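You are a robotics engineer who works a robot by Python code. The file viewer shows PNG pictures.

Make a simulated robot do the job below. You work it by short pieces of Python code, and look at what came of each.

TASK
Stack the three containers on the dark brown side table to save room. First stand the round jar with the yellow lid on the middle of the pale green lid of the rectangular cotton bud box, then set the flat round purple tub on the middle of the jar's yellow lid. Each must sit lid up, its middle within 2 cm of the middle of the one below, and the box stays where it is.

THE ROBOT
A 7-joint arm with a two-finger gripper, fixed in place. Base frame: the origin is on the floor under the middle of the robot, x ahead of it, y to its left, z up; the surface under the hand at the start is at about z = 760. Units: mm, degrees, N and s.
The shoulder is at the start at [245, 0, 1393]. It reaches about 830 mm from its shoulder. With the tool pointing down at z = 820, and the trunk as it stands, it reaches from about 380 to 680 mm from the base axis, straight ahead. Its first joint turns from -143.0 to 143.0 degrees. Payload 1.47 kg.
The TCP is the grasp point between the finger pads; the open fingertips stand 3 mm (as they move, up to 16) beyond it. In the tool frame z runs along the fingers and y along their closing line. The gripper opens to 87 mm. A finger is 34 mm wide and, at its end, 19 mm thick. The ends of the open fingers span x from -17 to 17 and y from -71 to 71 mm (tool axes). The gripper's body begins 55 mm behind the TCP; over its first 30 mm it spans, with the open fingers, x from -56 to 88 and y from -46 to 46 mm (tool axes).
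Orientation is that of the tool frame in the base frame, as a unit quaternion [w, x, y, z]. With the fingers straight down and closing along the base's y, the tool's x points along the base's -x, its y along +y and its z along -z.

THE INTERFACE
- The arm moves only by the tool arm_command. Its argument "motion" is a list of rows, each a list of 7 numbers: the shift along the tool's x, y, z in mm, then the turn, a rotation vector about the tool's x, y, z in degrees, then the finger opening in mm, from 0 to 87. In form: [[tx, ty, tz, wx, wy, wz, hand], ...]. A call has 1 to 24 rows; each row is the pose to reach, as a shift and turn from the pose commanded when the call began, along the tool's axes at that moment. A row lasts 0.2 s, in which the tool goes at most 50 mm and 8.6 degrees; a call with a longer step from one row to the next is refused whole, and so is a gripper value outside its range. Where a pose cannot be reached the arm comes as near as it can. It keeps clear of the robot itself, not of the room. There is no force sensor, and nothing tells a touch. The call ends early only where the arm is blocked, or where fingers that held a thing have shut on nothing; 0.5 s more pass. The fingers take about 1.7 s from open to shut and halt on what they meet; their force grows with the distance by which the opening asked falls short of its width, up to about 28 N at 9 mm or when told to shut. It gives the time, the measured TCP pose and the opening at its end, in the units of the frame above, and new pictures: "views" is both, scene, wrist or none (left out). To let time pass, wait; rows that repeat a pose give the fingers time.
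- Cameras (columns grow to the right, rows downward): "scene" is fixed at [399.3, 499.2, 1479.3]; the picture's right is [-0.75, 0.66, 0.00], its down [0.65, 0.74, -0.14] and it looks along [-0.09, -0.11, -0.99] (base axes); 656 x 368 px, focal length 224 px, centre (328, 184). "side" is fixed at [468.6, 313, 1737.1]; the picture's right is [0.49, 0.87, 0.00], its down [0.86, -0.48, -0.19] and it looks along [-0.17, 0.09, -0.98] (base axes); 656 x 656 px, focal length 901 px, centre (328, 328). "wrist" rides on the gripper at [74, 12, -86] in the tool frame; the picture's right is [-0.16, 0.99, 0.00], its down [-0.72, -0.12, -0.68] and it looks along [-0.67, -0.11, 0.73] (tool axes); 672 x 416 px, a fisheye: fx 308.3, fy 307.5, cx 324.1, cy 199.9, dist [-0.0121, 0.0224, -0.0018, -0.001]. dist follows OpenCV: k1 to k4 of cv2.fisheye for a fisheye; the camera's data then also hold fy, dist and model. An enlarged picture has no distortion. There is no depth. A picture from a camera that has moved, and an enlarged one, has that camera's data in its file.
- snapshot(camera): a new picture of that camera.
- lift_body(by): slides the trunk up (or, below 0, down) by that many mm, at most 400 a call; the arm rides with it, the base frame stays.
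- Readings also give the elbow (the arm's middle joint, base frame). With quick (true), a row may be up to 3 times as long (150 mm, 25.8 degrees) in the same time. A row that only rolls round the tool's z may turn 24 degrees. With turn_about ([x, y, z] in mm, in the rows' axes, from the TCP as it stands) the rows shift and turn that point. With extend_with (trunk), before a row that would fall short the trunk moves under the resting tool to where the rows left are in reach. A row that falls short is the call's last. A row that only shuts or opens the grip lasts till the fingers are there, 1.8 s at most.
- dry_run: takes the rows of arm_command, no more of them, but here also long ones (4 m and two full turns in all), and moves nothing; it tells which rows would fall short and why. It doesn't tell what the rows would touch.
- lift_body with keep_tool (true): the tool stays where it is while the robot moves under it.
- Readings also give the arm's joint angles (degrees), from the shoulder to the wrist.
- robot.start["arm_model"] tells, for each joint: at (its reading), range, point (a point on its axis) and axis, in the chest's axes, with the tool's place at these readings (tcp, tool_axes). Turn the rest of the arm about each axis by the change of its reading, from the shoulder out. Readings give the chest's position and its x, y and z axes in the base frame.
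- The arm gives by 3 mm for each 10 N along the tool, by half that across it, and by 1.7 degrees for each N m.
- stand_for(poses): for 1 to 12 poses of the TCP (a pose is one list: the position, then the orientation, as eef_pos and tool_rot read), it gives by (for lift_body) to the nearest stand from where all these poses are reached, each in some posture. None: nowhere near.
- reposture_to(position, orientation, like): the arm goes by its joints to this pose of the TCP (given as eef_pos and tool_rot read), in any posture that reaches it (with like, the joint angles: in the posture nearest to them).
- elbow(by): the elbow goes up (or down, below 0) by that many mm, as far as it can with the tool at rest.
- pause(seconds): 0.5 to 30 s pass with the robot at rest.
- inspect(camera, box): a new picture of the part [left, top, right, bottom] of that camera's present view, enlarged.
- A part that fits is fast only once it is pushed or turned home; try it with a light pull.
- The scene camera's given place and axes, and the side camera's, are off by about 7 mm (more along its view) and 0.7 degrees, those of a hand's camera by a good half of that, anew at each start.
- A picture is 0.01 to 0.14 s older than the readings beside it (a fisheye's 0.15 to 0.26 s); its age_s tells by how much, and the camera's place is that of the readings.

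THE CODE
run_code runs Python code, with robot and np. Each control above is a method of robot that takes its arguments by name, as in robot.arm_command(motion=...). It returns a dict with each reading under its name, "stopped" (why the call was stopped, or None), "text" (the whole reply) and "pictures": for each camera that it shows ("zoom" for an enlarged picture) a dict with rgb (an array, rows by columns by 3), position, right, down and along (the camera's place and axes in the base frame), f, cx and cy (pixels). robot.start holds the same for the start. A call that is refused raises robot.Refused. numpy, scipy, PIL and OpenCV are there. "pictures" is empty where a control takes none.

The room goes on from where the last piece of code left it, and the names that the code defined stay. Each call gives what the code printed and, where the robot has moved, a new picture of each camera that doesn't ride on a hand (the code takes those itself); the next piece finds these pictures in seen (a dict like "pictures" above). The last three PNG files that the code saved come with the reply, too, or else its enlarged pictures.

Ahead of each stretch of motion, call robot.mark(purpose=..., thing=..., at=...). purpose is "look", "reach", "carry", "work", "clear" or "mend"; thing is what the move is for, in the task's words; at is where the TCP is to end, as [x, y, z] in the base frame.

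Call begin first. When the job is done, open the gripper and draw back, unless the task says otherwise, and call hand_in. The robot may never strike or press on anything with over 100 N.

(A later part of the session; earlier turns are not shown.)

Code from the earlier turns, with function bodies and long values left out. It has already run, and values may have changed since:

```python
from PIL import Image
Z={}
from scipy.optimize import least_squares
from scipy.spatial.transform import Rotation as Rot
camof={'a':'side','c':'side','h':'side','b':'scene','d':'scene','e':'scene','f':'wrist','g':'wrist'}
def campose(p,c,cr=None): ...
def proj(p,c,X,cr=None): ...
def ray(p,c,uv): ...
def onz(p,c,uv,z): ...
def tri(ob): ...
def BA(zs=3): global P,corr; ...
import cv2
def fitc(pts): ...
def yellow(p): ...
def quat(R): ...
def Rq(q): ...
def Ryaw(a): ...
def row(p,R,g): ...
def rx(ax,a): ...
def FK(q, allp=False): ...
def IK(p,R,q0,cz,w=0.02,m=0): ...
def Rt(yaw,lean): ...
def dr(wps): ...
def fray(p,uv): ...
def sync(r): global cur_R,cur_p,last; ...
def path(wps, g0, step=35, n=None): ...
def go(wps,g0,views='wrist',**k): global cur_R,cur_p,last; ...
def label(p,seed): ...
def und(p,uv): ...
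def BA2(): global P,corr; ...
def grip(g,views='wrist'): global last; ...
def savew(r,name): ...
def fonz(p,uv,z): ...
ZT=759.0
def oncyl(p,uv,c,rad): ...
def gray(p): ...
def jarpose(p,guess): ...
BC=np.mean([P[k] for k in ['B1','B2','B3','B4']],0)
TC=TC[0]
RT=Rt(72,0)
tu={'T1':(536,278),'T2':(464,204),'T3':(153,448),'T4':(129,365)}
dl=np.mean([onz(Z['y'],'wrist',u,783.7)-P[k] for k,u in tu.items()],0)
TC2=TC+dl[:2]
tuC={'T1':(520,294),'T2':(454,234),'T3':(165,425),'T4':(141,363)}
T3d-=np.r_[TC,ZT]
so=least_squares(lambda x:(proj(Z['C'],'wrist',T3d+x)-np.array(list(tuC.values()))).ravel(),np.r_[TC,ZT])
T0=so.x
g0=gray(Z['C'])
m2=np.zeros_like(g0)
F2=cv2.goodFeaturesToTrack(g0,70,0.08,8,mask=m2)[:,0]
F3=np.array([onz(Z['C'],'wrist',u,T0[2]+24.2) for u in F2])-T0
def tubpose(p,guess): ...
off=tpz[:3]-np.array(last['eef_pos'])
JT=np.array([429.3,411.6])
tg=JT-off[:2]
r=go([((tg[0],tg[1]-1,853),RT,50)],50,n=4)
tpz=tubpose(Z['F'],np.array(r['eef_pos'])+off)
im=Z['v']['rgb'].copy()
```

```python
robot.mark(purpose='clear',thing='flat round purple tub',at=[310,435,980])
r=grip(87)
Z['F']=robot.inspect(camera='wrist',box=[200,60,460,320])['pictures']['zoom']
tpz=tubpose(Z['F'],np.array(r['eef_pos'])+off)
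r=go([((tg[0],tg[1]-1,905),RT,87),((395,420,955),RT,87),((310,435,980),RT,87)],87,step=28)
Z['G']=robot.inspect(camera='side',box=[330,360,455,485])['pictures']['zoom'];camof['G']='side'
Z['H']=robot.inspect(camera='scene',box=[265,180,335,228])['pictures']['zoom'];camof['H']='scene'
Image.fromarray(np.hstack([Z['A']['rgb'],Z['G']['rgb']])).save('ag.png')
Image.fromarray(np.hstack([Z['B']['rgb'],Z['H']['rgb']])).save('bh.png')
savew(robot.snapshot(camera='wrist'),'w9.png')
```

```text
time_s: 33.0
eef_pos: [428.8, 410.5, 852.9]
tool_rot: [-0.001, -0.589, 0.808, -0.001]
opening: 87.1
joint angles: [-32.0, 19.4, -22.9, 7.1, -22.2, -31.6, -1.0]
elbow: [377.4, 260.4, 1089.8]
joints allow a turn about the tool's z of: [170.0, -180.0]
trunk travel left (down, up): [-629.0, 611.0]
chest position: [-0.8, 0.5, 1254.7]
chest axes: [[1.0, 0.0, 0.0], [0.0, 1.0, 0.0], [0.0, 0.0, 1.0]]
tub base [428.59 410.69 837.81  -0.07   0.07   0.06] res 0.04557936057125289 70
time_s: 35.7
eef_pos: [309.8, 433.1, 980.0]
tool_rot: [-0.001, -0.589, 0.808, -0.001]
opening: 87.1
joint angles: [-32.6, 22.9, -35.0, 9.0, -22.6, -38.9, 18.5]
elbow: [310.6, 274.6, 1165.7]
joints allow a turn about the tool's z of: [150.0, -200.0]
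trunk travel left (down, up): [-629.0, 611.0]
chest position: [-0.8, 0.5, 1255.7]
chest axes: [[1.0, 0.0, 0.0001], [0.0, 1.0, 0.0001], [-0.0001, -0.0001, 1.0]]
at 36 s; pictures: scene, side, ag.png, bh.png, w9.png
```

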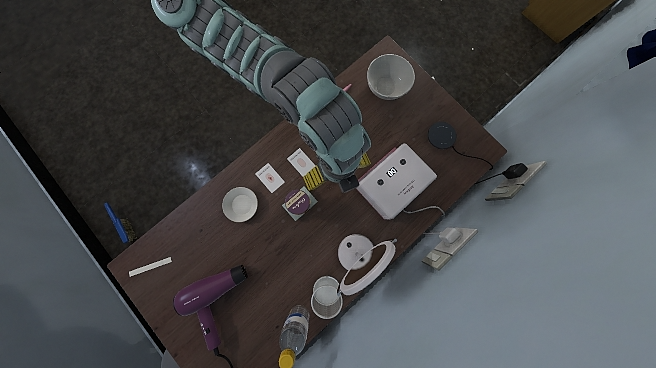

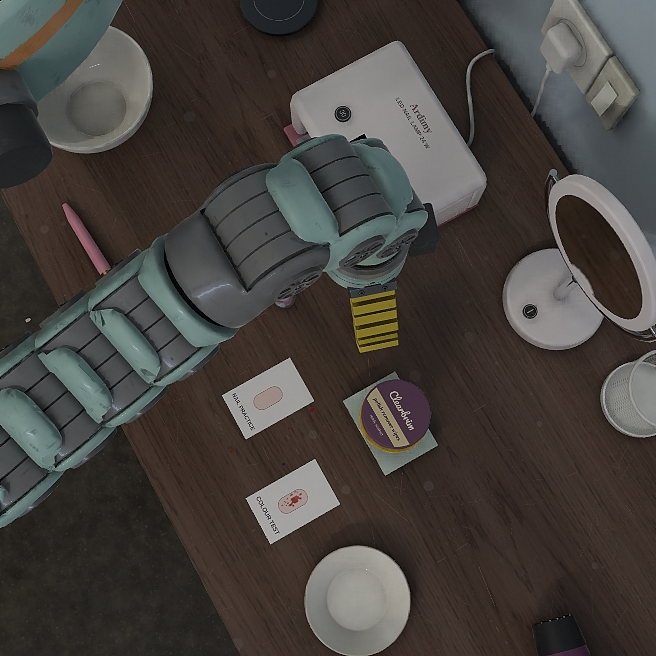

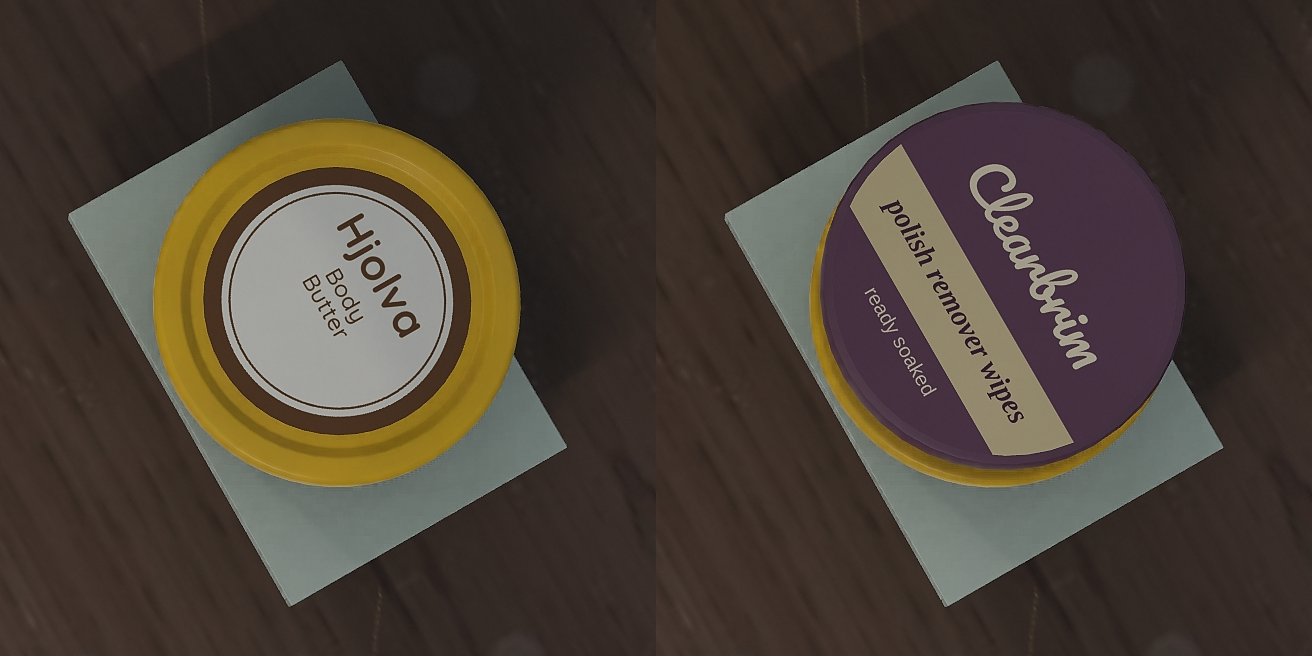

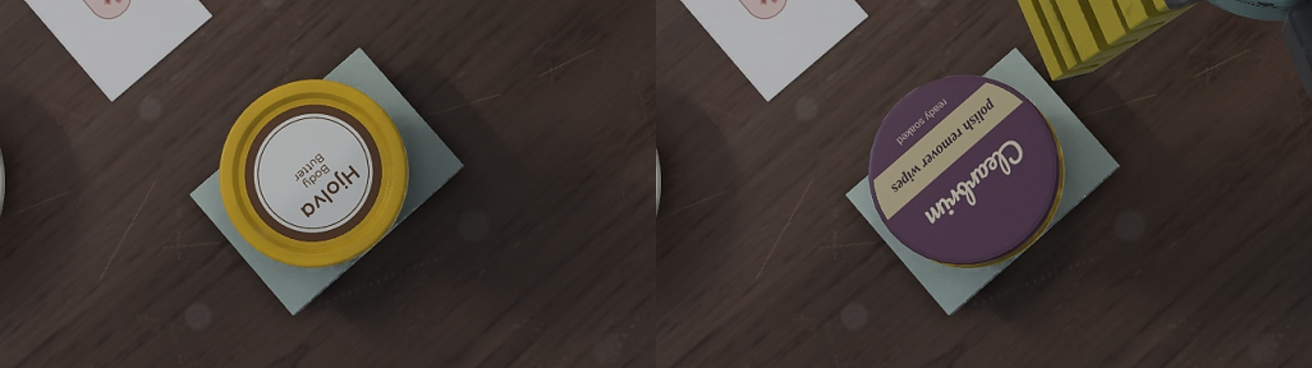

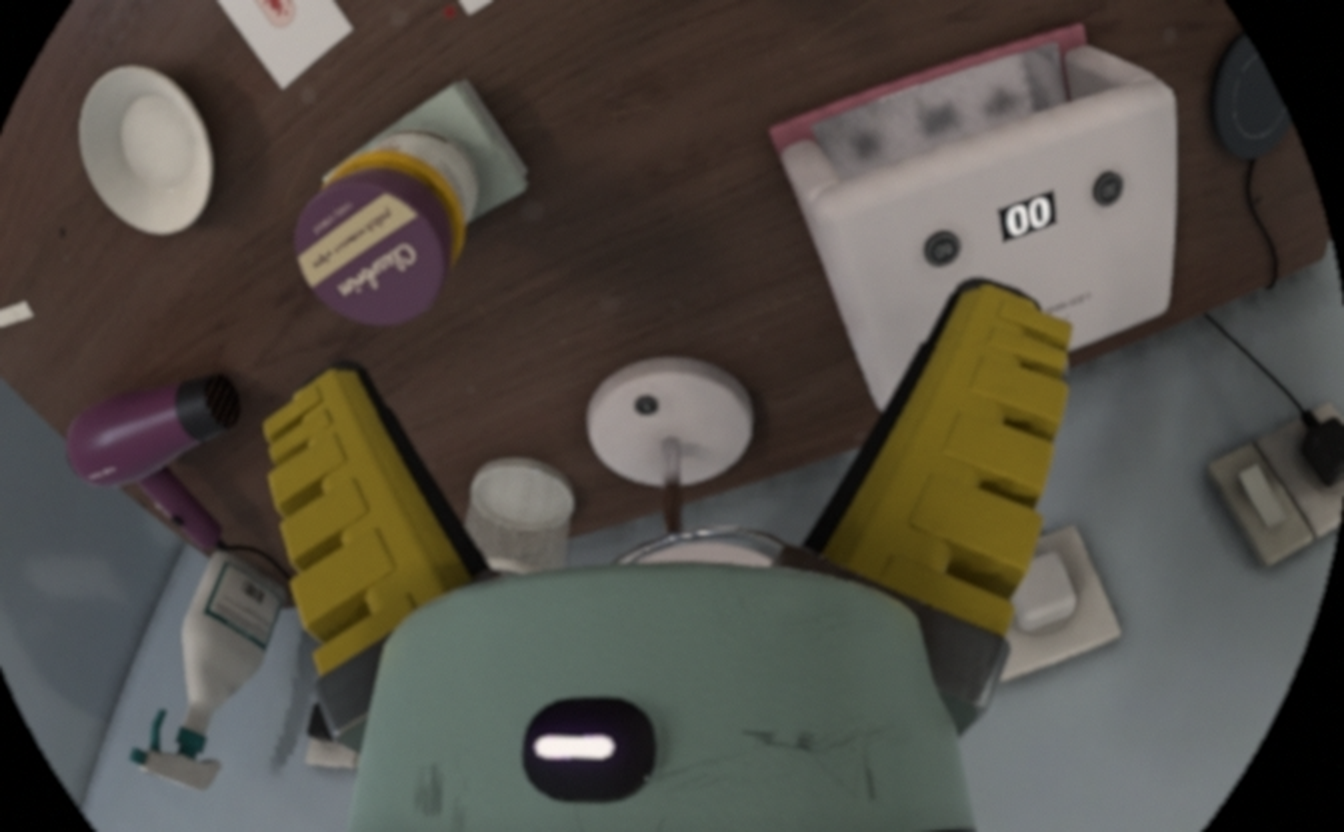

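```python
fin={'T1':((901,145),(1023,101)),'T2':((850,205),(994,83)),'T3':((1073,442),(891,220)),'T4':((993,454),(873,180))}
Q={k:tri({'G':(a[0]-656,a[1]),'H':(b[0]-656,b[1])}) for k,(a,b) in fin.items()};print(Q)
tc=TC+np.mean([Q[k]-P[k] for k in Q],0)[:2]
bc=np.mean([onz(Z['G'],'side',(u-656,v),785) for u,v in [(725,214),(998,61),(1223,448),(946,606)]],0)
print('box',bc,'moved',np.linalg.norm(bc[:2]-BC[:2]),'jar-box',np.linalg.norm(JT-bc[:2]),'tub',tc,'tub-jar',np.linalg.norm(tc-JT))
```

```text
{'T1': array([396.89, 408.52, 861.03]), 'T2': array([400.86, 395.29, 852.1 ]), 'T3': array([460.34, 408.87, 856.8 ]), 'T4': array([455.21, 394.41, 862.12])}
box [430.15 410.48 785.  ] moved 0.11178400229497051 jar-box 1.4063126036594609 tub [428.58 412.62] tub-jar 1.2538827401420076
at 36 s; pictures: none, as the robot has not moved
```

Request:
hand_in()

```text
Handed in.
```

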